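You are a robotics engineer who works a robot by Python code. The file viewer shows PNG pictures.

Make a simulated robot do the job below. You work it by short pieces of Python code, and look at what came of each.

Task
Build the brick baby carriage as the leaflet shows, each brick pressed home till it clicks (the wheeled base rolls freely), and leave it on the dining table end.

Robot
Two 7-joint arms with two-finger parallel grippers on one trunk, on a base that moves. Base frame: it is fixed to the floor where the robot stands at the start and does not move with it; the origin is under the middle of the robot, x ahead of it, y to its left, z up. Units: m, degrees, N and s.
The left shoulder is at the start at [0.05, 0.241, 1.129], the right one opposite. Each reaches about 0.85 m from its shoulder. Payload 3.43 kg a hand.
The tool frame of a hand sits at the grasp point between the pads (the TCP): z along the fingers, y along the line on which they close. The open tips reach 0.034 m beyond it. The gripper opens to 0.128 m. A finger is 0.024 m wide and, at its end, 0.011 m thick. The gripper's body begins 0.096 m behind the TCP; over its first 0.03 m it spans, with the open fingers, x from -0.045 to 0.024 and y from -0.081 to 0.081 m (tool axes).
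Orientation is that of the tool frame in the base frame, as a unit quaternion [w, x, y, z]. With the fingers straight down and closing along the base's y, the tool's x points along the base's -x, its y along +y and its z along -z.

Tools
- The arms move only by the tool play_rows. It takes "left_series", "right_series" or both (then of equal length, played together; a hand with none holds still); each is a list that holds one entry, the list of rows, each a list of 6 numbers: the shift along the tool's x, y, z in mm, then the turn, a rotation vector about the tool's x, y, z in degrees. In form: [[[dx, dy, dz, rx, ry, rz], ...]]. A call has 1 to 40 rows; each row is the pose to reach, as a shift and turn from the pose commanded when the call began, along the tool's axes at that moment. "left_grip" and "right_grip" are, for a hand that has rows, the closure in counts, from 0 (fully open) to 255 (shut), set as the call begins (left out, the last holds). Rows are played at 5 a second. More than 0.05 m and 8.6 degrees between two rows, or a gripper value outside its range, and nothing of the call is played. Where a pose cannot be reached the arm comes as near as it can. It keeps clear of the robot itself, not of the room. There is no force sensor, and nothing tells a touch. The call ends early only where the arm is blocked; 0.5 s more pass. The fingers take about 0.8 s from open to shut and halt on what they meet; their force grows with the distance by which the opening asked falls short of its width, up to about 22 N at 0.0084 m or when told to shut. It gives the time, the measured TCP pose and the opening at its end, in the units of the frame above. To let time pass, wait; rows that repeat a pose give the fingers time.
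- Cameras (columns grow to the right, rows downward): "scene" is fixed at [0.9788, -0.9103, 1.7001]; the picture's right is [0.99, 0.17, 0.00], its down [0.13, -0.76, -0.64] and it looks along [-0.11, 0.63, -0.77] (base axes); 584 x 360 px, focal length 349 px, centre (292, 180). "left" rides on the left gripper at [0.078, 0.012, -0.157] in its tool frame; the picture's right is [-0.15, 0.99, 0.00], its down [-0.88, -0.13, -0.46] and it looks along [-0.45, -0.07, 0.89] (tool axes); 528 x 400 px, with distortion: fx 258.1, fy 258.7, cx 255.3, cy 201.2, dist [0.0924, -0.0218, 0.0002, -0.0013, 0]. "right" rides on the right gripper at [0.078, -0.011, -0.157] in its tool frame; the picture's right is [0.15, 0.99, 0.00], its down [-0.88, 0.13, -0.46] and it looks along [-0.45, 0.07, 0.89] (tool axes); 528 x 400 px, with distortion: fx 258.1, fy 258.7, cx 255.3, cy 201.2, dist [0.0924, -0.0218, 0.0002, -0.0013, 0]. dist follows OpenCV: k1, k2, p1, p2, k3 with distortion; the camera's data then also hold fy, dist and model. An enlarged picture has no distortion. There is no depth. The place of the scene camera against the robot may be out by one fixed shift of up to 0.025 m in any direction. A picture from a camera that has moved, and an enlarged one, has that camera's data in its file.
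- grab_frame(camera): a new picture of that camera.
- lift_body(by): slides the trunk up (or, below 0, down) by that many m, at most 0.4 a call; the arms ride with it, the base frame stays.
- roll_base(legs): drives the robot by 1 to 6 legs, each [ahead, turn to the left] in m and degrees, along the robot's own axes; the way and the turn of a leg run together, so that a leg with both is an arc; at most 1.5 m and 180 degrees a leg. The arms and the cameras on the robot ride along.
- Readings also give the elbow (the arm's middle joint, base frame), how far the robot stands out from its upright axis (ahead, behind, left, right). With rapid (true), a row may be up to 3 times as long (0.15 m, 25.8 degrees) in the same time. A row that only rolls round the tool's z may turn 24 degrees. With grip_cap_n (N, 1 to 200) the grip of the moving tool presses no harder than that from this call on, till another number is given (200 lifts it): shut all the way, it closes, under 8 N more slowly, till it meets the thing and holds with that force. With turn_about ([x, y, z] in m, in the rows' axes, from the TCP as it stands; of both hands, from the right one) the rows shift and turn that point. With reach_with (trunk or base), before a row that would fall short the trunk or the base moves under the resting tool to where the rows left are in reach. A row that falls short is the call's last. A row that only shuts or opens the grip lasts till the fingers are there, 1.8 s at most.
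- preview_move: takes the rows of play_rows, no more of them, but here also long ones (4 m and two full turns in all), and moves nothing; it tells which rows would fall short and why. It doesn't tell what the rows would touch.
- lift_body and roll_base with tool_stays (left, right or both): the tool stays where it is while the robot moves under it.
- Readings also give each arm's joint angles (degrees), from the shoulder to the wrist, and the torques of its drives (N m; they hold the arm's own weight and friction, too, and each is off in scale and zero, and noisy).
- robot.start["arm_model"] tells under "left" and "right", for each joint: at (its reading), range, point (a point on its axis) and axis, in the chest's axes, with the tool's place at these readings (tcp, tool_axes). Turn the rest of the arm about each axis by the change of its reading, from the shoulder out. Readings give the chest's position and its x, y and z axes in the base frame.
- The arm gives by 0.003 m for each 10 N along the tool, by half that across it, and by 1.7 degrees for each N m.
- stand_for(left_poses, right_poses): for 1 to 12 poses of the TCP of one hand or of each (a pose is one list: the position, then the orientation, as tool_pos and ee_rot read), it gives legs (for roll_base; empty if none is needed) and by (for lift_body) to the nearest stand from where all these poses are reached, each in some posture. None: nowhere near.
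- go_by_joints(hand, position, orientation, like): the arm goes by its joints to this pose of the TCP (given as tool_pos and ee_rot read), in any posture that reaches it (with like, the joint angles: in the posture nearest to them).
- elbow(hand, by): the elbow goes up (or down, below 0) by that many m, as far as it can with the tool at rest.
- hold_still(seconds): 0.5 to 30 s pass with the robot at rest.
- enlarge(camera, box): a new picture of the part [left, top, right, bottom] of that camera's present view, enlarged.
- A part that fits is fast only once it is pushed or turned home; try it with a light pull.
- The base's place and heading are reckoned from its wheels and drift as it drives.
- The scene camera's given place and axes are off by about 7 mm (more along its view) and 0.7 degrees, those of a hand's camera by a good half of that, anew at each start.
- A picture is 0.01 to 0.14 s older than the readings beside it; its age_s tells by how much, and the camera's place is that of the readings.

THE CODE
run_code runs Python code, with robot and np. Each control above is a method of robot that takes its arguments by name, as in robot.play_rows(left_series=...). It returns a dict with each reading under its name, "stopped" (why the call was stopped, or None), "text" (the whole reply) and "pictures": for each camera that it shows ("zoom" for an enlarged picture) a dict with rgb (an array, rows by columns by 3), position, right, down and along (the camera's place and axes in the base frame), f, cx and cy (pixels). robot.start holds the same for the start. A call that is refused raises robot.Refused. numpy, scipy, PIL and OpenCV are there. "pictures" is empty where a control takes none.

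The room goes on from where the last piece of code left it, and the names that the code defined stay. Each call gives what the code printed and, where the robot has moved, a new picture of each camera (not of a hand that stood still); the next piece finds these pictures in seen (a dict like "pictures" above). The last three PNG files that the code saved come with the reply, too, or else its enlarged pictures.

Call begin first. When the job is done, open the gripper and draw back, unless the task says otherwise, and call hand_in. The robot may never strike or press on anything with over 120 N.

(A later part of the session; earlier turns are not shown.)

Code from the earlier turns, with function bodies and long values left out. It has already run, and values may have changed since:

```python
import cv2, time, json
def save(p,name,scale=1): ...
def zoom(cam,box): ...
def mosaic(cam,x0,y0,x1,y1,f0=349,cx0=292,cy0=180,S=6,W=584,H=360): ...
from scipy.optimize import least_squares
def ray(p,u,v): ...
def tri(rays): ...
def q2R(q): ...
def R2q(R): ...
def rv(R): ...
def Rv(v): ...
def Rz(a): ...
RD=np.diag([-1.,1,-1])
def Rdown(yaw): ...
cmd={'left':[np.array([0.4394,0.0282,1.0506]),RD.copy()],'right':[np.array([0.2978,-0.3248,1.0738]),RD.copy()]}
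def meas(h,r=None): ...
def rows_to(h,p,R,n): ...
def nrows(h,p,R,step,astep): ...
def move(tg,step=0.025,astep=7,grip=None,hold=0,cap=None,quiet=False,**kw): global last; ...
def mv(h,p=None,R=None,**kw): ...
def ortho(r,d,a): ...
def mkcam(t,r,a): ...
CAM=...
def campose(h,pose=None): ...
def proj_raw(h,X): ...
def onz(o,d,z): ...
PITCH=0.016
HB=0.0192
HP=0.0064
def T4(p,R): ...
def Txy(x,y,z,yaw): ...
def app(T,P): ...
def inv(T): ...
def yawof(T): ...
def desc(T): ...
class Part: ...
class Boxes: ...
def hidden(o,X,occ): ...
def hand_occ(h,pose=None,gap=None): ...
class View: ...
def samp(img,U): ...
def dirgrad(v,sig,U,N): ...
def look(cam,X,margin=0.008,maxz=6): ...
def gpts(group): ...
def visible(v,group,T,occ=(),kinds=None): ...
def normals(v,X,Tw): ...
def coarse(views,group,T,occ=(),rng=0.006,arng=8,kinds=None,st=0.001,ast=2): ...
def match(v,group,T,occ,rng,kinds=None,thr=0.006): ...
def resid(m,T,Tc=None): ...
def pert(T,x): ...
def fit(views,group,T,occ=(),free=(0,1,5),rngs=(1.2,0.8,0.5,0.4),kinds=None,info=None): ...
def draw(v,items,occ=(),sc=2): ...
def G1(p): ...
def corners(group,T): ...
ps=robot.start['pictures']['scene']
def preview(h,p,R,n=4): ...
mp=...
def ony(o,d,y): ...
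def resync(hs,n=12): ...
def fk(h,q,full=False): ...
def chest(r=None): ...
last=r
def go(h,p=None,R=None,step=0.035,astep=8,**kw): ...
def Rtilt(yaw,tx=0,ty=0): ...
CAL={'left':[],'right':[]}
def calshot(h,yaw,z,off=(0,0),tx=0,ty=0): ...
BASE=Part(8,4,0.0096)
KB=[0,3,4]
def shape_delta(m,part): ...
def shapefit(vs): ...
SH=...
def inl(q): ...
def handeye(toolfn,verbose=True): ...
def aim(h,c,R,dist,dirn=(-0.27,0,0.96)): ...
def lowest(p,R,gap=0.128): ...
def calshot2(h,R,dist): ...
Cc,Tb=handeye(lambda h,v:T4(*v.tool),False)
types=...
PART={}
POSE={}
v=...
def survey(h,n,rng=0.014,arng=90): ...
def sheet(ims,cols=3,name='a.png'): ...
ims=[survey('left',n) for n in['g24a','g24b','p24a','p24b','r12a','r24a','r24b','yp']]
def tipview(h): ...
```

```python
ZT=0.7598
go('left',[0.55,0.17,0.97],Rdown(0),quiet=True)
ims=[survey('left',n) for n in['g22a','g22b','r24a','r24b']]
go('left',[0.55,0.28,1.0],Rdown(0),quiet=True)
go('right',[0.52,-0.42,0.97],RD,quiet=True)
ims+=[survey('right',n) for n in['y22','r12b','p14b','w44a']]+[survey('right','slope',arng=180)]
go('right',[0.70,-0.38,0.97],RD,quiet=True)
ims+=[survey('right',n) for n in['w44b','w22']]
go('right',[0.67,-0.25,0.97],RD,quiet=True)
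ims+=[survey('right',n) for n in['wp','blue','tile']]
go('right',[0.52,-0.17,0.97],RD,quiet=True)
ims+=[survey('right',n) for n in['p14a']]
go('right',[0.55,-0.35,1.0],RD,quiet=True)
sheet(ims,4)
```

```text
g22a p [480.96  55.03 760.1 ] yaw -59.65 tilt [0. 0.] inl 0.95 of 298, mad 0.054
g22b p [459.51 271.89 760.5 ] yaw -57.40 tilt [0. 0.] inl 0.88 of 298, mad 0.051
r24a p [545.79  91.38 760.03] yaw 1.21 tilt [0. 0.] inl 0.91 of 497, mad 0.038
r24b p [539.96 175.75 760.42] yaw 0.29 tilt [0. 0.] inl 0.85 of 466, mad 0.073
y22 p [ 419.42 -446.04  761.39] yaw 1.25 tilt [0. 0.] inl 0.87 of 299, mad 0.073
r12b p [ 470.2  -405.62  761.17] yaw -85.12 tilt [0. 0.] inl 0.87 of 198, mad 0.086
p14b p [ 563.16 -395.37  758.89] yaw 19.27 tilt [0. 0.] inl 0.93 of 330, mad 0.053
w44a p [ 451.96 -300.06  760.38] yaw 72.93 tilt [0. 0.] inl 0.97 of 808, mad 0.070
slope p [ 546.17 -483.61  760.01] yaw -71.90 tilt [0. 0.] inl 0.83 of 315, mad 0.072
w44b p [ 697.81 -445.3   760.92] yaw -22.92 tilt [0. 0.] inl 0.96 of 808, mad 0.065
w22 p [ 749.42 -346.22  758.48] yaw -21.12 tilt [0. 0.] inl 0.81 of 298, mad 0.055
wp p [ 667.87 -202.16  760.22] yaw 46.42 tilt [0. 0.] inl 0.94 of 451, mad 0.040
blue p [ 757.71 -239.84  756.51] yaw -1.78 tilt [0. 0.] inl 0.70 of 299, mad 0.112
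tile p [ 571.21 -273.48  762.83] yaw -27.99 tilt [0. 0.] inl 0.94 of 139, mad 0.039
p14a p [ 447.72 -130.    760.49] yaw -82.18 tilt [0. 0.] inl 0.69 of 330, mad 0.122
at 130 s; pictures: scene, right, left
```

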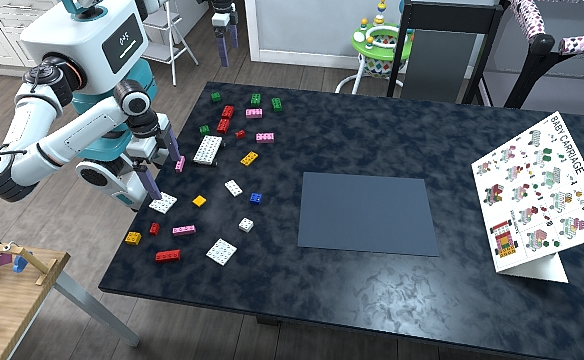

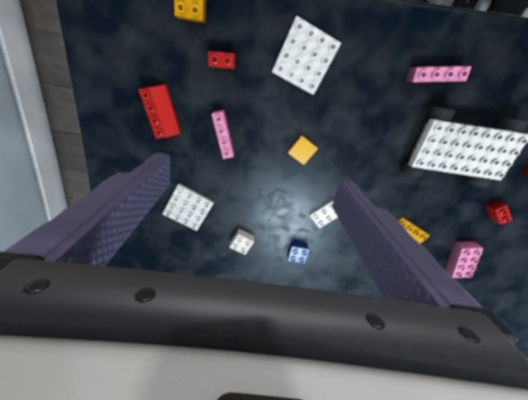

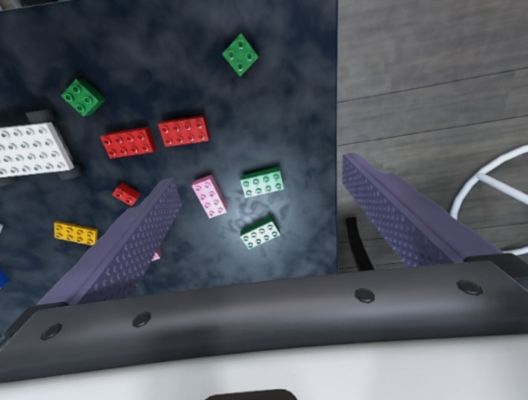

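```python
for n in POSE: POSE[n][2,3]=ZT
L0=0.0096;L1=L0+HB;L2=L1+HP;L3=L2+HB;L4=L3+HB;L5=L4+HB
def slot(xc,yc,z): return Txy((xc-4)*PITCH,(yc-2)*PITCH,z,0)
ASM={'base':(BASE,np.eye(4))}; TB=Txy(*Tb[:3,3],yawof(Tb)); ZB=TB[2,3]
def asm(excl=()): return [v for k,v in ASM.items() if k not in excl]
def counts(gap): return int(round(np.clip(255*(1-gap/0.128),0,255)))
YAW={'left':0.,'right':0.}
def goy(h,p=None,yaw=None,**kw):
    # straight-down pose with an unwrapped yaw
    p=cmd[h][0].copy() if p is None else np.array(p,float);y0=YAW[h];yaw=y0 if yaw is None else yaw
    k=max(1,int(np.ceil(abs(yaw-y0)/150)));p0=cmd[h][0].copy();kw.setdefault('quiet',True)
    for i in range(1,k+1):
        y=y0+(yaw-y0)*i/k;go(h,p0+(p-p0)*i/k,Rdown(y),**kw);YAW[h]=y
def near(a,ref,per): return a+per*np.round((ref-a)/per)
def tool(h): return T4(*cmd[h])
def others(n): return [(PART[k],POSE[k]) for k in POSE if k!=n and np.linalg.norm(POSE[k][:2,3]-POSE[n][:2,3])<0.1]
def gwidth(n,ax): return (PART[n].b if ax=='y' else PART[n].a)*2
def locate(h,n,free=(0,1,5),rng=0.003):
    g=G1(PART[n]);T=POSE[n];v=look(h,corners(g,T),0.008)
    T=coarse([v],g,T,rng=rng,arng=3,st=0.0005,ast=1);T,q=fit([v],g,T,free=free);POSE[n]=T;print('locate',n,desc(T),q)
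    return v
def over(h,n,yref,ax='y',per=180,extra=0.014,zsafe=0.95):
    T=POSE[n];yaw=near(yawof(T)+(0 if ax=='y' else 90),yref,per)
    if cmd[h][0][2]<zsafe-0.002: goy(h,[*cmd[h][0][:2],zsafe])
    goy(h,[*T[:2,3],zsafe],yaw,grip=counts(gwidth(n,ax)+extra))
    goy(h,[*T[:2,3],ZT+PART[n].H+SH+0.034+0.018],hold=1)
    v=locate(h,n);T=POSE[n];yaw=near(yawof(T),yaw,90)
    goy(h,[*T[:2,3],cmd[h][0][2]-0.010],yaw,hold=1)
    v=locate(h,n);print('tool',cmd[h][0],yaw,'gap',last[h+'_finger_gap'],last[h+'_joint angles'])
    return v
v=over('left','g24a',0);save(draw(v,[(G1(PART['g24a']),POSE['g24a'])]),'a.png')
```

```text
locate g24a p [636.29 274.7  759.8 ] yaw 6.01 tilt [0. 0.] inl 0.78 of 465, mad 0.079
locate g24a p [636.1  275.17 759.8 ] yaw 6.07 tilt [0. 0.] inl 0.79 of 465, mad 0.091
tool [0.6363 0.2747 0.8249] 6.0148388769143475 gap 0.0781 [72.5, 54.0, -83.6, 100.9, -101.4, 84.3, -127.1]
at 134 s; pictures: scene, left, a.png
```

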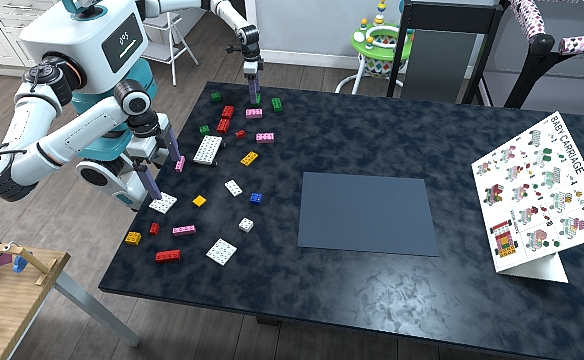

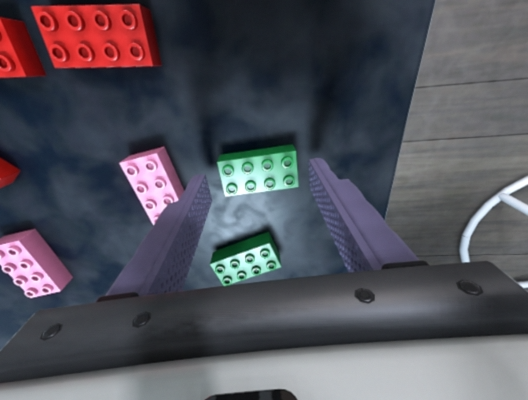

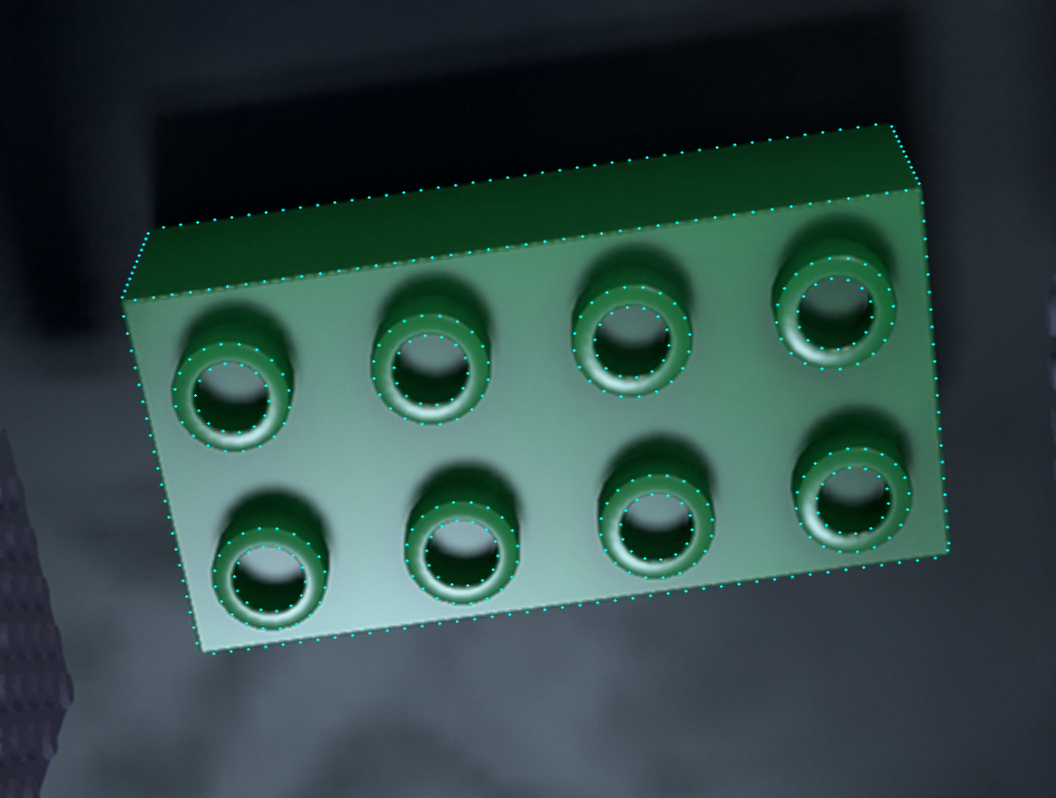

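```python
HELD={}
def clearance(h,n,p,R,gap):
    F=np.array([[x,sg*(gap/2+t),0] for sg in(-1,1) for x in np.linspace(-.0125,.0125,9) for t in(0,.006,.012)])@R.T+p
    best=(1,None)
    obs=[(k,PART[k].a,PART[k].b,POSE[k]) for k in POSE if k!=n]+[('cart',0.064,0.052,TB)]
    for k,a,b,T in obs:
        Q=app(inv(T),F);d=np.linalg.norm(np.maximum(abs(Q[:,:2])-[a,b],0),axis=1).min()
        if d<best[0]: best=(d,k)
    return best
def inhand(h,free=(0,1,2,3,4,5),quiet=False):
    n,Ti=HELD[h];g=G1(PART[n]);T=tool(h)@Ti;v=look(h,corners(g,T),0.004)
    T=coarse([v],g,T,rng=0.0015,arng=0,st=0.0005)
    T,q=fit([v],g,T,free=(0,1,2,5));T6,q6=fit([v],g,T,free=free,rngs=(0.8,0.5,0.4))
    for nm,X,qq in(('4dof',T,q),('6dof',T6,q6)):
        Y=inv(tool(h))@X
        if not quiet: print('in hand',nm,np.round(Y[:3,3]*1000,2),'rot',np.round(rv(Y[:3,:3]@Ti[:3,:3].T),2),qq)
    return v,T,T6
def grab(h,n,tip=0.007,lift=0.03):
    T=POSE[n];p=np.r_[T[:2,3],ZT+tip+0.034];yaw=near(yawof(T),YAW[h],90)
    c=clearance(h,n,p,Rdown(yaw),last[h+'_finger_gap']);print('finger clearance',c);assert c[0]>0.0015
    goy(h,p,yaw,step=0.008,hold=1)
    mv(h,grip=255,hold=2);Ti=inv(tool(h))@T;Ti[1,3]=0
    Ti[:3,:3]=RD@Rz(near(0,yawof(T)-yaw,90)); HELD[h]=[n,Ti]
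    goy(h,p+[0,0,lift],step=0.01,hold=1);print('gap',last[h+'_finger_gap'],'expected in hand',Ti[:3,3]*1000)
    v,T4_,T6=inhand(h);HELD[h][1]=inv(tool(h))@T4_;del POSE[n]
    save(draw(v,[(G1(PART[n]),T4_)]),'a.png')
grab('left','g24a')
```

```text
finger clearance (np.float64(0.019926979024517878), 'p24a')
left cmd [0.6361 0.2752 0.8008] err mm [-1.1  0.2 -0.5] rot [-0.13  0.22 -0.11] gap 0.0625
gap 0.0625 expected in hand [ 0.  0. 41.]
in hand 4dof [ 0.05 -0.01 40.78] rot [ 0.    0.   -0.04] inl 0.82 of 424, mad 0.076
in hand 6dof [-0.01  0.07 40.63] rot [-0.21 -0.33 -0.14] inl 0.85 of 424, mad 0.073
at 137 s; pictures: scene, left, a.png
```

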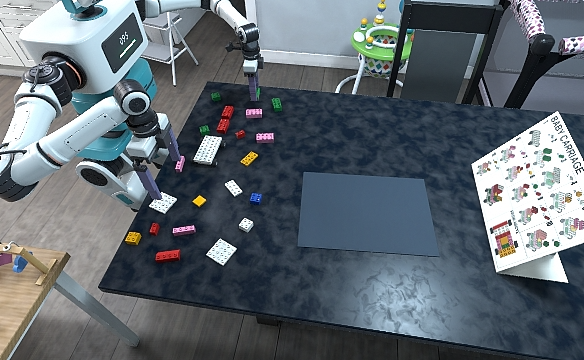

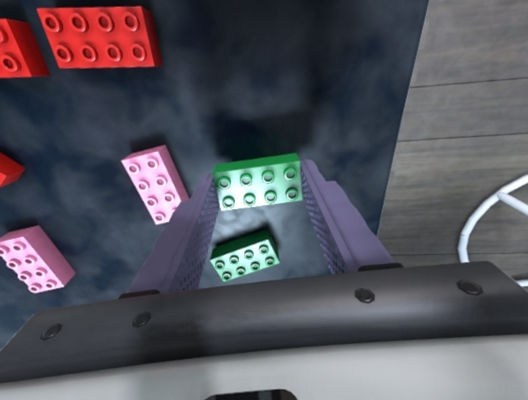

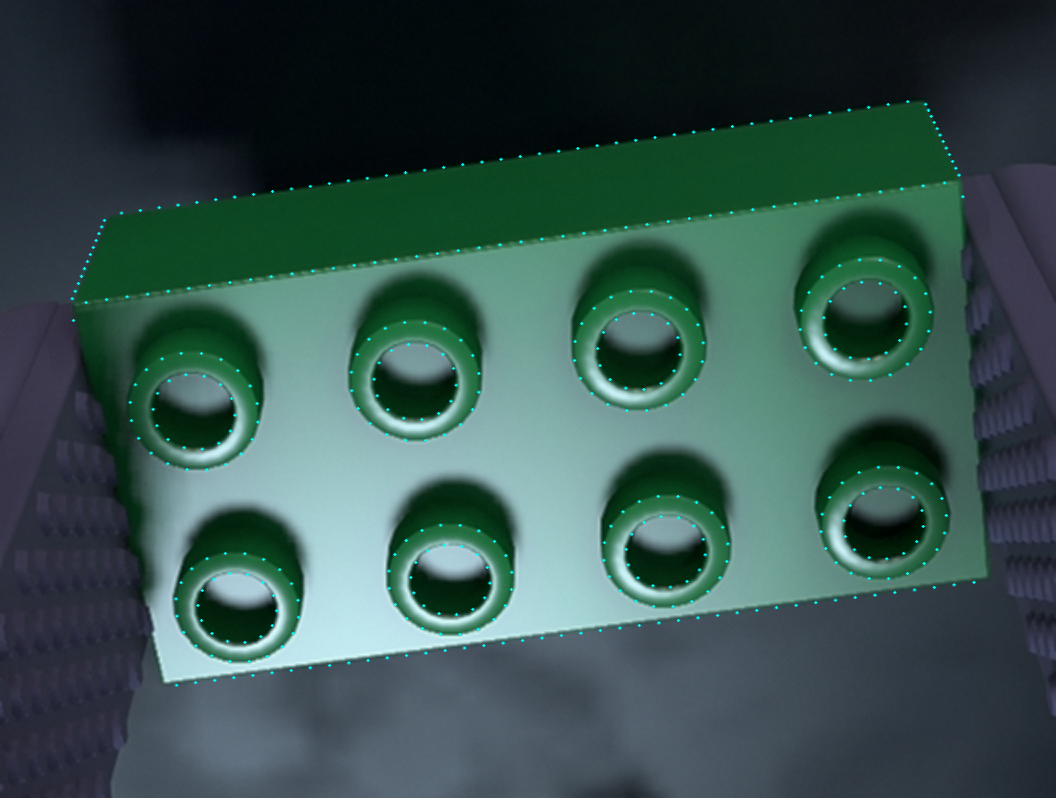

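```python
def see_cart(h,quiet=False,rng=0.002,held=True,free=(0,1,2,5),extra=()):
    global TB
    g=asm();occ=list(extra)
    if held and h in HELD: occ.append((PART[HELD[h][0]],tool(h)@HELD[h][1]))
    v=look(h,corners(g,TB),0.004)
    T=coarse([v],g,TB,occ=occ,rng=rng,arng=1,st=0.0005,ast=1)
    T,q=fit([v],g,T,occ=occ,free=free)
    if not quiet: print('cart',desc(T),q)
    return v,T,q
def relerr(h,S,T):
    # held part against its slot, in the cart's axes
    Th=tool(h)@HELD[h][1];D=inv(T@S)@Th
    return D[:3,3],(yawof(D)+45)%90-45
def hover(h,S,yref,gap=0.003,zsafe=0.96,iters=4,tol=0.00015):
    global TB
    n,Ti=HELD[h]
    dy=yawof(tool(h)@Ti)-YAW[h]
    def toolfor(T,dz):
        Tt=T@S;yaw=near(yawof(Tt)-dy,yref,180 if PART[n].kind!='slope' else 360)
        return Tt[:3,3]+[0,0,dz]-Rdown(yaw)@Ti[:3,3],yaw
    p,yaw=toolfor(TB,SH+gap);zs=max(zsafe,p[2]+0.04)
    if np.linalg.norm(p[:2]-cmd[h][0][:2])>0.01:
        goy(h,[*cmd[h][0][:2],max(zs,cmd[h][0][2])]);goy(h,[*p[:2],zs],yaw)
        goy(h,p+[0,0,0.025],hold=1)
        v,TB,q=see_cart(h,rng=0.005);p,yaw=toolfor(TB,SH+gap);goy(h,p,yaw,step=0.01,hold=1)
    for it in range(iters):
        v,T,q=see_cart(h);TB=T;e,a=relerr(h,S,T);print('  err mm',np.round(e*1000,2),'yaw %.2f'%a)
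        if np.abs(e[:2]).max()<tol and abs(a)<0.2 and abs(e[2]-SH-gap)<0.0006: break
        if it<iters-1: p,yaw=toolfor(T,SH+gap);goy(h,p,yaw,hold=2)
    save(draw(v,[(asm(),TB),(G1(PART[n]),tool(h)@Ti)]),'a.png')
    print(last[h+'_joint angles'])
S=slot(2,2,L0)
hover('left',S,90)
```

```text
cart p [536.17 -58.43 783.28] yaw 89.03 tilt [0. 0.] inl 0.88 of 923, mad 0.066
cart p [535.88 -58.33 782.55] yaw 89.04 tilt [0. 0.] inl 0.91 of 933, mad 0.069
  err mm [-0.1  -0.28  7.63] yaw -0.01
cart p [535.6  -58.2  782.84] yaw 89.05 tilt [0. 0.] inl 0.89 of 941, mad 0.065
  err mm [-0.12 -0.27  6.61] yaw -0.01
cart p [535.44 -58.02 783.13] yaw 89.08 tilt [0. 0.] inl 0.90 of 941, mad 0.069
  err mm [-0.18 -0.15  6.61] yaw -0.03
cart p [535.26 -57.82 783.39] yaw 89.11 tilt [0. 0.] inl 0.90 of 941, mad 0.068
  err mm [-0.2  -0.16  6.64] yaw -0.03
[80.4, -1.9, -93.3, 91.1, -99.6, 87.3, 2.5]
at 145 s; pictures: scene, left, a.png
```

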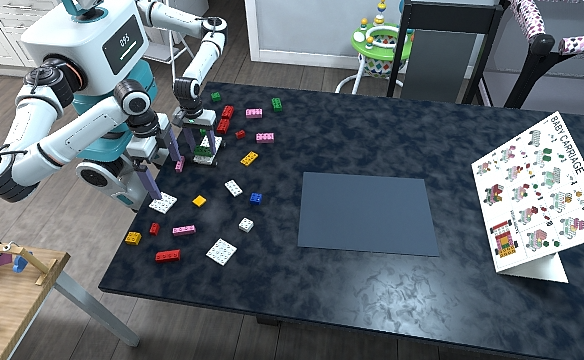

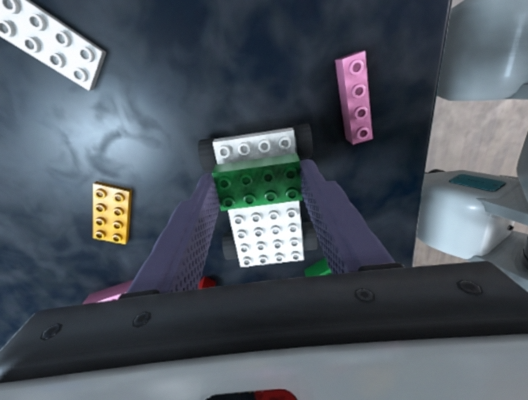

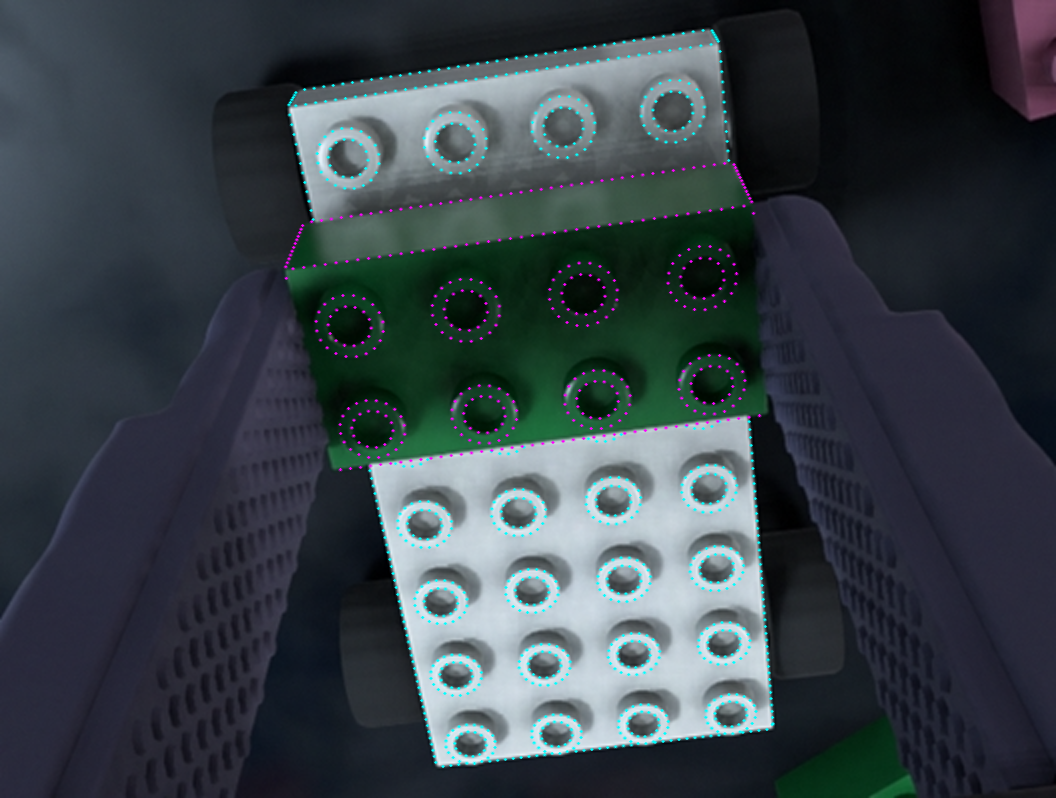

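```python
def status(h,S,n=None,Tp=None,show=True):
    # fit cart and the part on it in the same pose of the camera
    global TB
    if n is None: n,Ti=HELD[h];Tp=tool(h)@Ti
    g=G1(PART[n]);ex=[(PART[n],Tp)]
    v=look(h,corners(asm(),TB),0.006)
    best=None
    for dz in (0,):
        T=coarse([v],asm(),TB,occ=ex,rng=0.002,arng=0,st=0.0005)
        T,q=fit([v],asm(),T,occ=ex,free=(0,1,2,5),rngs=(1.5,1.0,0.6,0.4))
    T,q=fit([v],asm(),T,occ=ex,free=range(6),rngs=(0.6,0.4))
    v2=look(h,corners(g,Tp),0.006);oc=[(p,T@t) for p,t in asm()]
    Tp,q2=fit([v2],g,Tp,occ=oc,free=(0,1,2,5),rngs=(1.5,1.0,0.6,0.4))
    Tp,q2=fit([v2],g,Tp,occ=oc,free=range(6),rngs=(0.6,0.4))
    D=inv(T@S)@Tp;Dr=Rz(-near(0,yawof(D),90))@D[:3,:3]
    pm,Rm=meas(h)
    print('rel mm',np.round(D[:3,3]*1000,2),'rot',np.round(rv(Dr),2),'| cart',desc(T),'| give',np.round((pm-cmd[h][0])*1000,1),'| inhand',np.round((inv(tool(h))@Tp)[:3,3]*1000,2),q[:8],q2[:8])
    if show: save(draw(v,[(asm(),T),(g,Tp)]),'a.png')
    return T,Tp,D
e,a=relerr('left',S,TB);p0=cmd['left'][0].copy();zc=p0[2]-e[2];print(zc)
for d in (0.003,0.001,-0.001,-0.003):
    mv('left',[p0[0],p0[1],zc+d],step=0.001,hold=2,quiet=True);print(d,end=' ')
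    T,Tp,D=status('left',S);TB=Txy(*T[:3,3],yawof(T));HELD['left'][1]=inv(tool('left'))@Tp
```

```text
0.8337691087144644
0.003 rel mm [-0.04 -0.19  3.29] rot [ 0.33 -0.55  0.11] | cart p [535.09 -57.77 783.06] yaw 89.10 tilt [0.01 0.01] | give [ 0.5  1.2 -0.4] | inhand [-0.16  0.15 40.82] inl 0.89 inl 0.83
0.001 rel mm [0.5  0.   2.73] rot [ 0.24 -0.56  0.08] | cart p [535.27 -58.31 781.65] yaw 89.11 tilt [ 0.05 -0.01] | give [-1.   0.2  1.4] | inhand [-0.17  0.13 40.79] inl 0.90 inl 0.81
-0.001 rel mm [ 0.57 -0.01  2.35] rot [ 0.21 -0.67  0.06] | cart p [535.25 -58.36 780.02] yaw 89.12 tilt [0.1  0.04] | give [-0.8  0.6  3.2] | inhand [-0.19  0.13 40.78] inl 0.81 inl 0.81
-0.003 rel mm [ 0.53 -0.03  2.29] rot [ 0.06 -0.53  0.02] | cart p [535.23 -58.31 778.21] yaw 89.13 tilt [ 0.17 -0.11] | give [-0.8  0.6  5.1] | inhand [-0.18  0.1  40.73] inl 0.87 inl 0.80
at 149 s; pictures: scene, left, a.png
```

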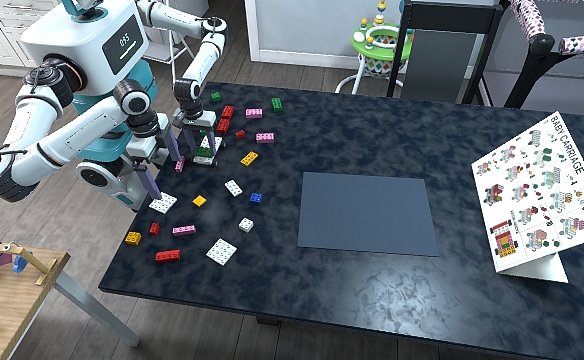

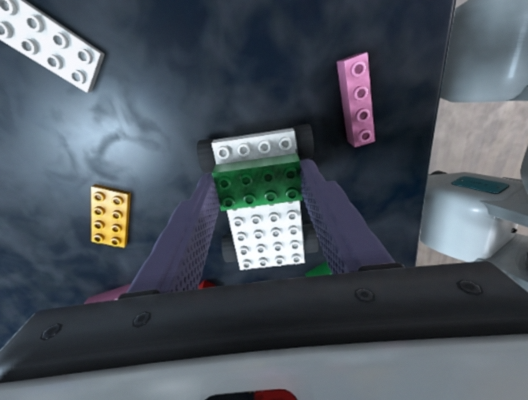

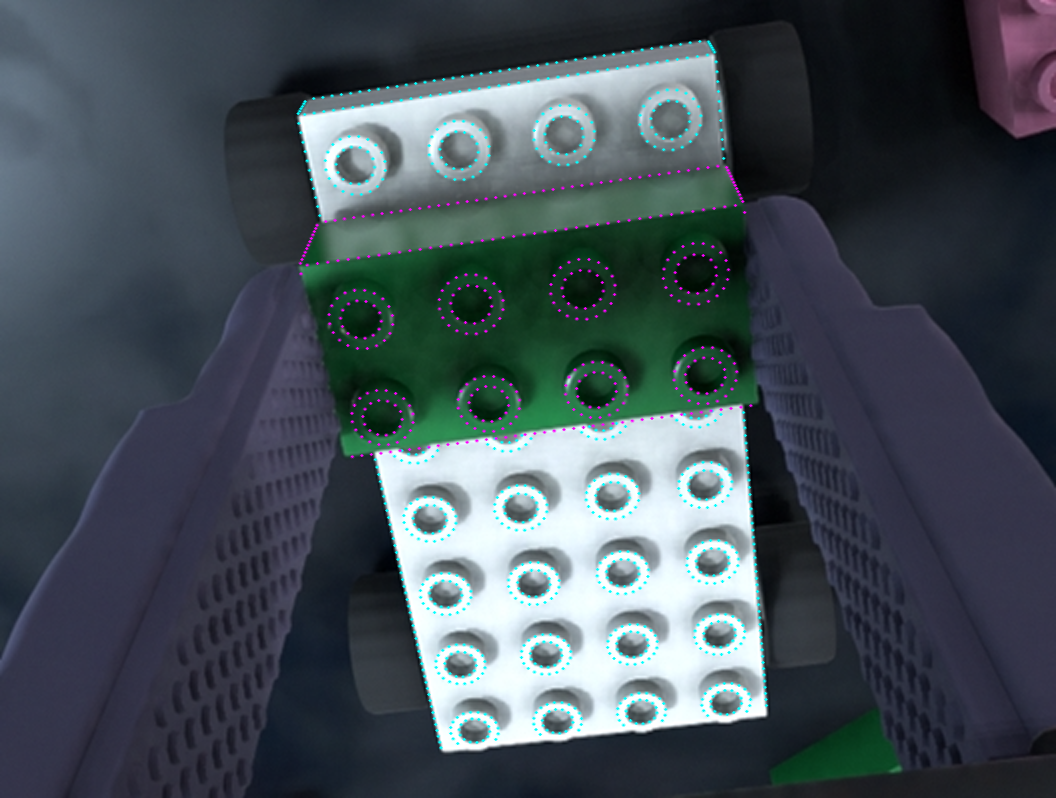

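```python
def step_to(h,S,z,**kw):
    global TB
    dz=z-cmd[h][0][2]
    mv(h,[*cmd[h][0][:2],z],step=0.001,hold=2,quiet=True)
    # expected give shows as a lower cart
    pm,_=meas(h);TB=Txy(TB[0,3],TB[1,3],ZB-(pm[2]-z),yawof(TB))
    T,Tp,D=status(h,S,**kw);TB=Txy(*T[:3,3],yawof(T));HELD[h][1]=inv(tool(h))@Tp
    return D
for d in (-0.005,-0.007,-0.009):
    print(d,end=' ');D=step_to('left',S,zc+d)
    if D[2,3]<0.0005: break
```

```text
-0.005 rel mm [ 0.51 -0.03  2.12] rot [ 0.01 -0.41  0.03] | cart p [535.22 -58.27 776.42] yaw 89.13 tilt [ 0.23 -0.2 ] | give [-0.5 -1.   6.2] | inhand [-0.17  0.1  40.74] inl 0.88 inl 0.80
-0.007 rel mm [ 0.01 -0.08  2.07] rot [-0.1   0.82  0.  ] | cart p [535.23 -58.23 774.52] yaw 89.13 tilt [ 0.19 -0.31] | give [-0.  -1.9  8.5] | inhand [ 0.31  0.05 40.75] inl 0.91 inl 0.81
-0.009 rel mm [ 0.04 -0.06 -0.6 ] rot [-0.17  0.74 -0.02] | cart p [535.23 -58.25 775.2 ] yaw 89.14 tilt [ 0.29 -0.31] | give [ 0.3 -1.8  7.8] | inhand [ 0.28  0.06 40.73] inl 0.91 inl 0.85
at 152 s; pictures: scene, left, a.png
```

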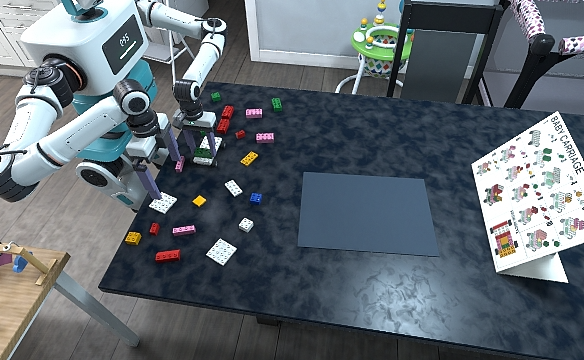

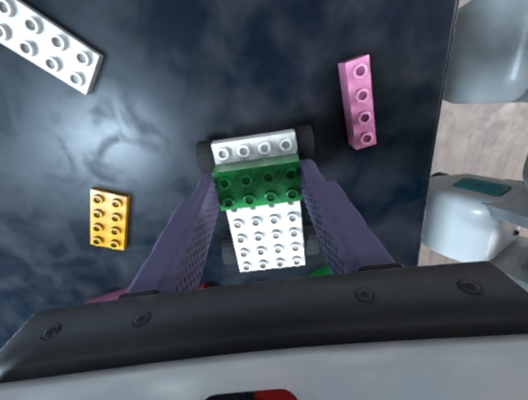

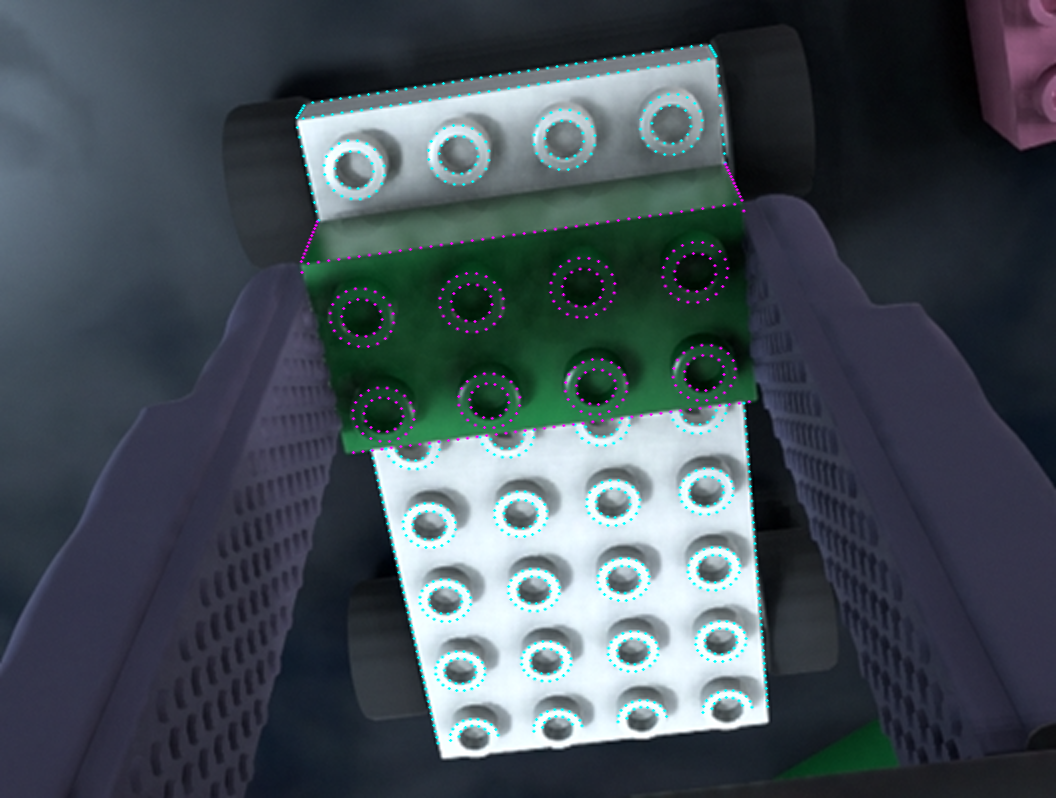

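```python
def back_to(h,S,z):
    global TB
    mv(h,[*cmd[h][0][:2],z],step=0.002,hold=2,quiet=True)
    n,Ti=HELD[h];TB=tool(h)@Ti@inv(S);TB=Txy(*TB[:3,3],yawof(TB)) if abs(yawof(TB)-89)<45 else None
    return status(h,S)
T,Tp,D=back_to('left',S,zc)
T,Tp,D=back_to('left',S,zc+0.002)
T,Tp,D=back_to('left',S,zc)
mv('left',grip=counts(0.074),hold=3)
mv('left',cmd['left'][0]+[0,0,0.03],step=0.01,hold=1)
n,Ti=HELD.pop('left');ASM[n]=(PART[n],S);TB[2,3]=ZB
v,TB,q=see_cart('left')
T,Tp,D=status('left',S,n,TB@S) if False else (None,None,None)
save(draw(v,[(asm(),TB)]),'a.png')
```

```text
rel mm [ 0.05 -0.08 -0.59] rot [-0.13  0.71 -0.02] | cart p [535.22 -58.25 784.2 ] yaw 89.14 tilt [ 0.23 -0.3 ] | give [-1.1 -0.2 -0.6] | inhand [ 0.27  0.06 40.73] inl 0.92 inl 0.87
rel mm [ 0.04 -0.08 -0.61] rot [-0.14  0.74 -0.03] | cart p [535.22 -58.25 786.21] yaw 89.14 tilt [ 0.24 -0.29] | give [ 0.1  0.2 -0.5] | inhand [ 0.29  0.05 40.73] inl 0.93 inl 0.85
rel mm [ 0.06 -0.06 -0.64] rot [-0.08  0.68 -0.  ] | cart p [535.22 -58.26 784.21] yaw 89.14 tilt [ 0.24 -0.27] | give [-1.2 -1.1  0.1] | inhand [ 0.27  0.08 40.75] inl 0.91 inl 0.86
left cmd [ 0.5349 -0.09    0.8338] err mm [-1.3 -1.1  0.1] rot [ 0.    0.   -0.17] gap 0.0738
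left cmd [ 0.5349 -0.09    0.8638] err mm [-1.   1.   0.8] rot [ 0.    0.   -0.17] gap 0.0738
cart p [535.51 -59.43 782.83] yaw 89.02 tilt [0. 0.] inl 0.87 of 1482, mad 0.067
at 157 s; pictures: scene, left, a.png
```

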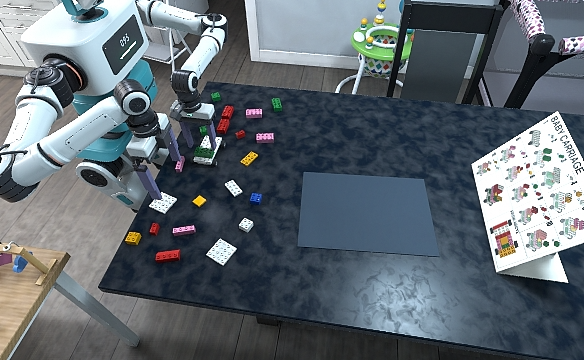

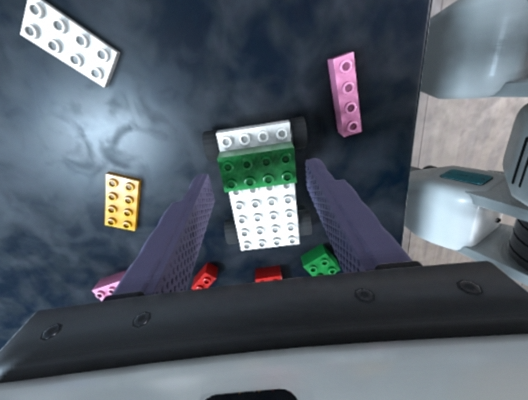

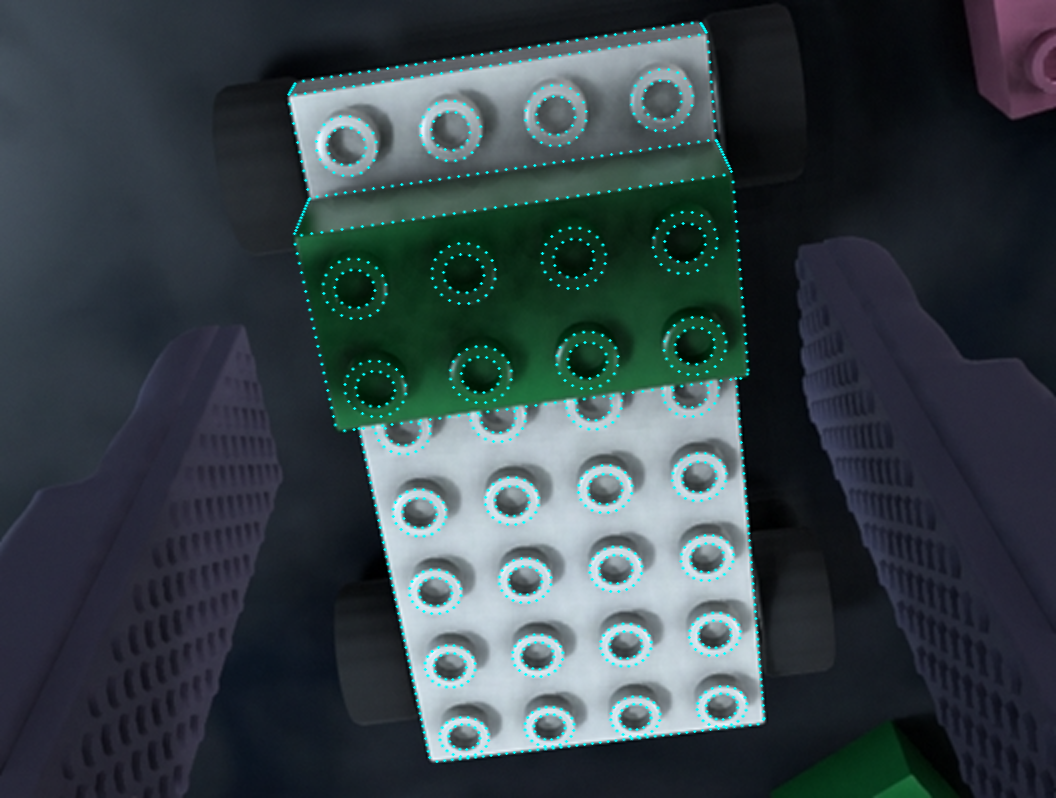

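```python
v=over('left','g24b',20);grab('left','g24b')
S=slot(6,2,L0);hover('left',S,90,iters=2,tol=0.0003)
```

```text
locate g24b p [732.85 259.36 759.8 ] yaw 21.45 tilt [0. 0.] inl 0.76 of 465, mad 0.099
locate g24b p [732.24 258.58 759.8 ] yaw 21.23 tilt [0. 0.] inl 0.79 of 465, mad 0.093
tool [0.7328 0.2594 0.8249] 21.453648600141165 gap 0.0774 [77.5, 38.3, -85.3, 73.9, -98.5, 84.6, -122.8]
finger clearance (np.float64(0.057866825379828235), 'p24a')
left cmd [0.7322 0.2586 0.8008] err mm [-0.8 -1.5 -1.1] rot [0.05 0.36 0.08] gap 0.0627
gap 0.0627 expected in hand [ 0.  0. 41.]
in hand 4dof [ 0.48  0.06 40.65] rot [ 0.    0.   -0.03] inl 0.81 of 426, mad 0.086
in hand 6dof [ 0.49  0.04 40.39] rot [ 0.07 -0.3   0.03] inl 0.82 of 426, mad 0.078
cart p [535.47 -58.51 783.58] yaw 89.19 tilt [0. 0.] inl 0.83 of 1062, mad 0.075
cart p [535.38 -58.85 783.28] yaw 88.87 tilt [0. 0.] inl 0.84 of 1036, mad 0.079
  err mm [0.34 0.1  7.2 ] yaw 0.31
cart p [535.31 -59.36 783.45] yaw 89.05 tilt [0. 0.] inl 0.85 of 992, mad 0.079
  err mm [ 0.52 -0.16  6.73] yaw -0.18
[79.9, 10.0, -93.3, 102.6, -100.9, 87.3, 2.0]
at 173 s; pictures: scene, left, a.png
```

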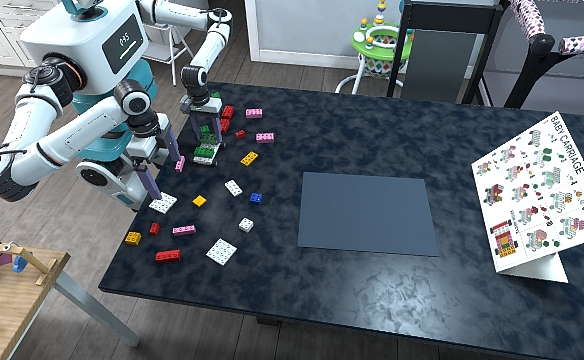

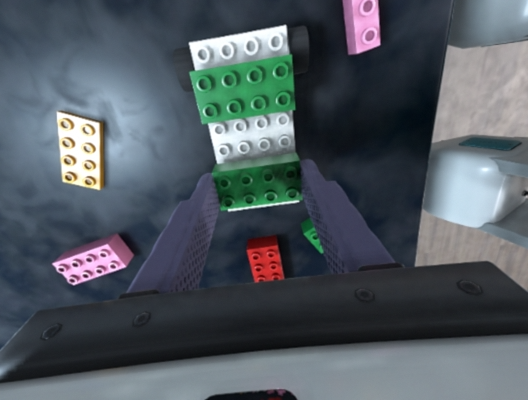

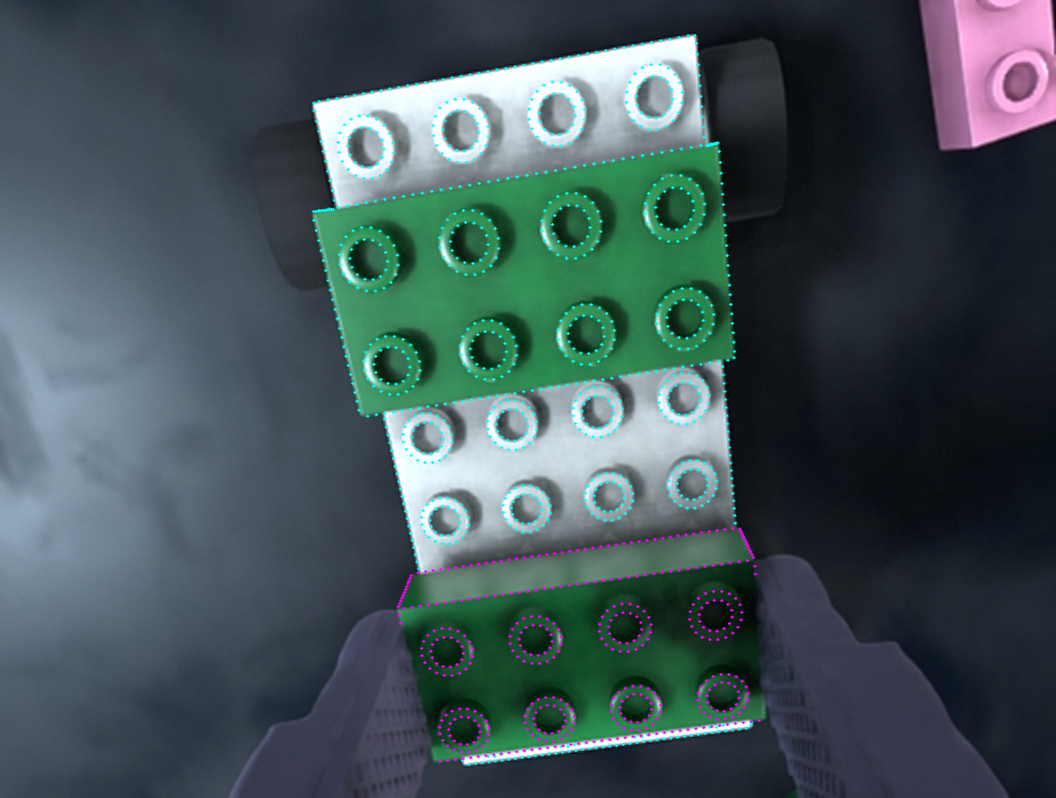

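```python
def press(h,S,maxover=0.013,steps=None):
    global TB,ZC
    e,a=relerr(h,S,TB);p0=cmd[h][0].copy();ZC=p0[2]-e[2]
    p=p0-TB[:3,:3]@np.r_[e[:2],0];p[2]=ZC+0.0035
    mv(h,p,step=0.001,hold=2,quiet=True);print(' 3.5',end=' ')
    T,Tp,D=status(h,S);TB=Txy(*T[:3,3],yawof(T));z0=(inv(tool(h))@Tp)[2,3]
    for d in (steps or np.arange(0.001,-maxover-1e-6,-0.002)):
        print('%.1f'%(d*1000),end=' ');D=step_to(h,S,ZC+d)
        if D[2,3]<0.0007 and d<0: print('CLICK');return True
        if np.abs(D[:2,3]).max()>0.0012 or abs(HELD[h][1][2,3]-z0)>0.002 or D[2,3]>0.0036: print('ODD');return False
    return False
def finish(h,S,pull=0.0015,open_extra=0.010,ax='y'):
    global TB
    n,Ti=HELD[h];y0=yawof(TB)
    z=cmd[h][0][2]+(ZB-TB[2,3])
    for zz in ([z+pull,z] if pull else [z]):
        dz=zz-cmd[h][0][2];mv(h,[*cmd[h][0][:2],zz],step=0.002,hold=2,quiet=True)
        TB[2,3]=ZB+zz-z
        if zz!=z or not pull: print('pull',end=' ');T,Tp,D=status(h,S,show=False)
    mv(h,grip=counts(gwidth(n,ax)+open_extra),hold=3,quiet=True)
    mv(h,cmd[h][0]+[0,0,0.03],step=0.01,hold=1,quiet=True)
    HELD.pop(h);TB[2,3]=ZB
    ASM[n]=(PART[n],S);v,TB,q=see_cart(h,rng=0.004);del ASM[n]
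    print('after',end=' ');T,Tp,D=status(h,S,n,TB@S);ASM[n]=(PART[n],S)
if press('left',S): finish('left',S)
```

```text
3.5 rel mm [-0.29  0.41  4.09] rot [ 0.05 -0.43 -0.09] | cart p [535.72 -58.93 782.89] yaw 89.04 tilt [0.03 0.03] | give [-1.2  0.6 -0. ] | inhand [ 0.32  0.06 40.63] inl 0.83 inl 0.85
1.0 rel mm [ 0.4  -0.02  2.84] rot [ 0.02 -0.43  0.  ] | cart p [535.21 -59.57 781.63] yaw 88.93 tilt [ 0.07 -0.05] | give [0.1 0.2 0.5] | inhand [ 0.3   0.06 40.6 ] inl 0.82 inl 0.84
-1.0 rel mm [ 0.42 -0.06  2.74] rot [ 0.05 -0.4  -0.01] | cart p [535.18 -59.56 779.72] yaw 88.94 tilt [ 0.05 -0.1 ] | give [-0.  -0.2  2.3] | inhand [ 0.28  0.06 40.58] inl 0.82 inl 0.83
-3.0 rel mm [ 0.42 -0.05  2.57] rot [ 0.   -0.34  0.01] | cart p [535.16 -59.55 777.84] yaw 88.94 tilt [ 0.13 -0.18] | give [-0.  -0.3  4.2] | inhand [ 0.28  0.07 40.59] inl 0.83 inl 0.83
-5.0 rel mm [ 0.41 -0.08  2.42] rot [-0.04 -0.28 -0.02] | cart p [535.13 -59.52 775.97] yaw 88.95 tilt [ 0.16 -0.25] | give [-1.4 -0.8  7.1] | inhand [ 0.28  0.07 40.57] inl 0.83 inl 0.82
-7.0 rel mm [ 0.4  -0.02  2.33] rot [-0.04 -0.24  0.01] | cart p [535.18 -59.49 774.03] yaw 88.93 tilt [ 0.18 -0.3 ] | give [-1.1 -1.6  9.1] | inhand [ 0.27  0.08 40.57] inl 0.82 inl 0.82
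-9.0 rel mm [-0.16 -0.17 -0.33] rot [-0.34  1.02 -0.09] | cart p [535.12 -59.5  774.77] yaw 88.95 tilt [ 0.25 -0.35] | give [-1.2 -1.3  8.5] | inhand [ 0.83 -0.02 40.46] inl 0.82 inl 0.88
CLICK
pull rel mm [-0.39 -0.25 -0.03] rot [-0.67  1.22 -0.24] | cart p [535.17 -59.52 784.1 ] yaw 88.94 tilt [ 0.21 -0.28] | give [-1.3 -0.4  0.3] | inhand [ 1.07 -0.15 40.19] inl 0.83 inl 0.88
cart p [534.93 -59.19 783.23] yaw 88.95 tilt [0. 0.] inl 0.80 of 1575, mad 0.080
after rel mm [-0.23 -0.06 -0.33] rot [-0.21  1.07 -0.05] | cart p [534.93 -59.14 783.18] yaw 88.92 tilt [ 0.12 -0.11] | give [-1.4 -0.  -0.7] | inhand [ 0.51  0.29 69.99] inl 0.84 inl 0.90
at 185 s; pictures: scene, left, a.png
```

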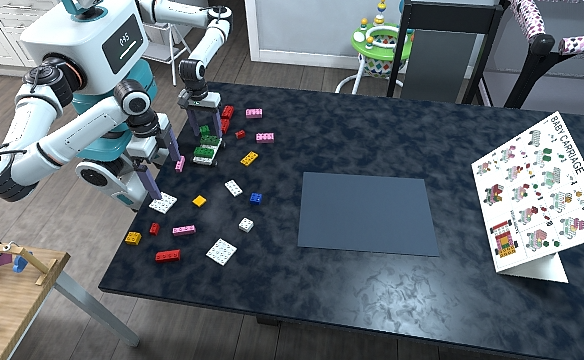

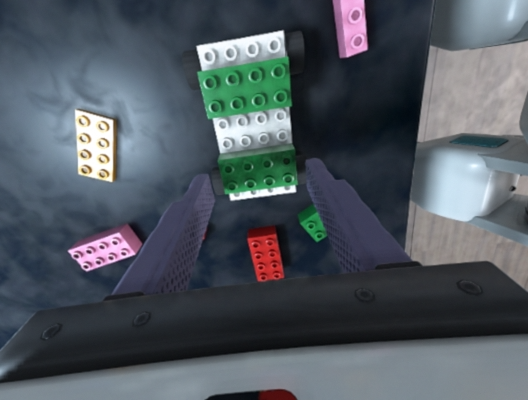

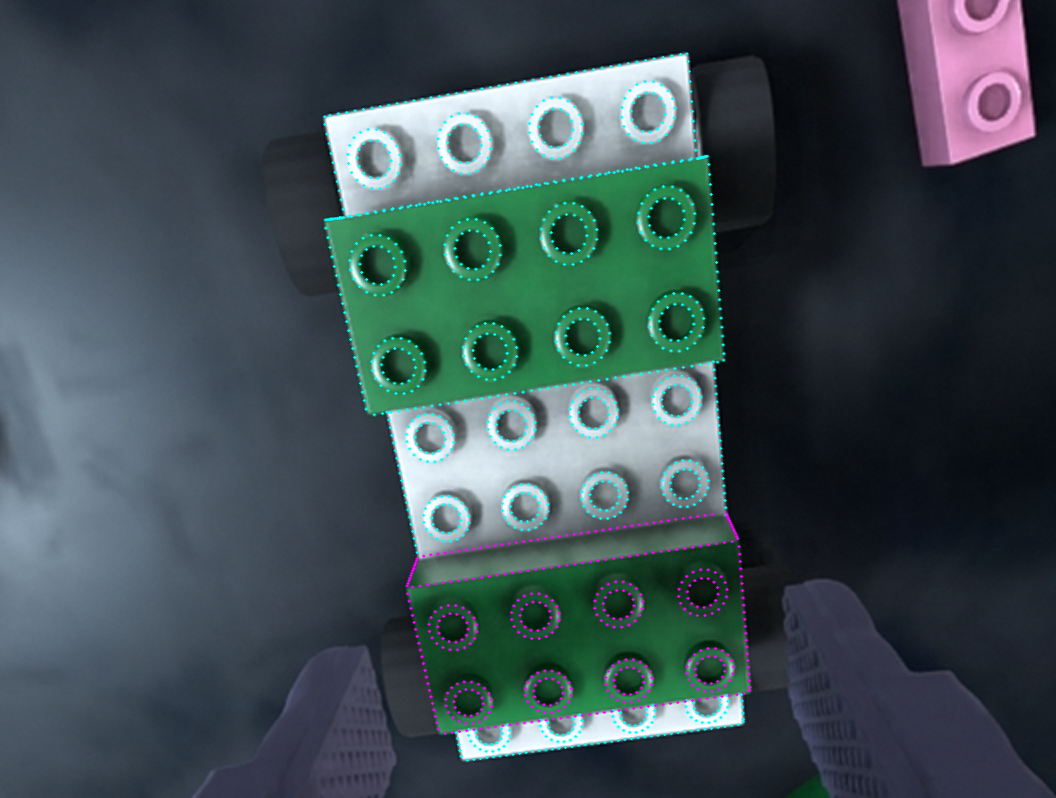

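```python
def park(h):
    p=cmd[h][0].copy();z=max(p[2],0.99);goy(h,[p[0],p[1],z])
    goy(h,[0.58,0.27 if h=='left' else -0.36,1.0],30 if h=='left' else -30)
def relabel(n,yref):
    T=POSE[n]
    if PART[n].nx==PART[n].ny: POSE[n]=Txy(*T[:3,3],near(yawof(T),yref,90))
def tablez(h,n,v):
    T,q=fit([v],G1(PART[n]),POSE[n],free=(0,1,2,5));print('z free',desc(T),q);return T
park('left')
relabel('w44a',-30);v=over('right','w44a',-30);T=tablez('right','w44a',v)
save(draw(v,[(G1(PART['w44a']),T)]),'a.png')
```

```text
locate w44a p [ 453.93 -298.81  759.8 ] yaw -16.77 tilt [0. 0.] inl 0.95 of 763, mad 0.060
locate w44a p [ 454.19 -298.8   759.8 ] yaw -16.98 tilt [0. 0.] inl 0.94 of 763, mad 0.060
tool [ 0.4539 -0.2988  0.8121] -16.77121501787202 gap 0.0784 [57.0, 80.0, -80.9, 138.6, -111.6, 79.0, -103.1]
z free p [ 454.18 -298.8   759.82] yaw -16.98 tilt [0. 0.] inl 0.94 of 763, mad 0.060
at 192 s; pictures: scene, right, left, a.png
```

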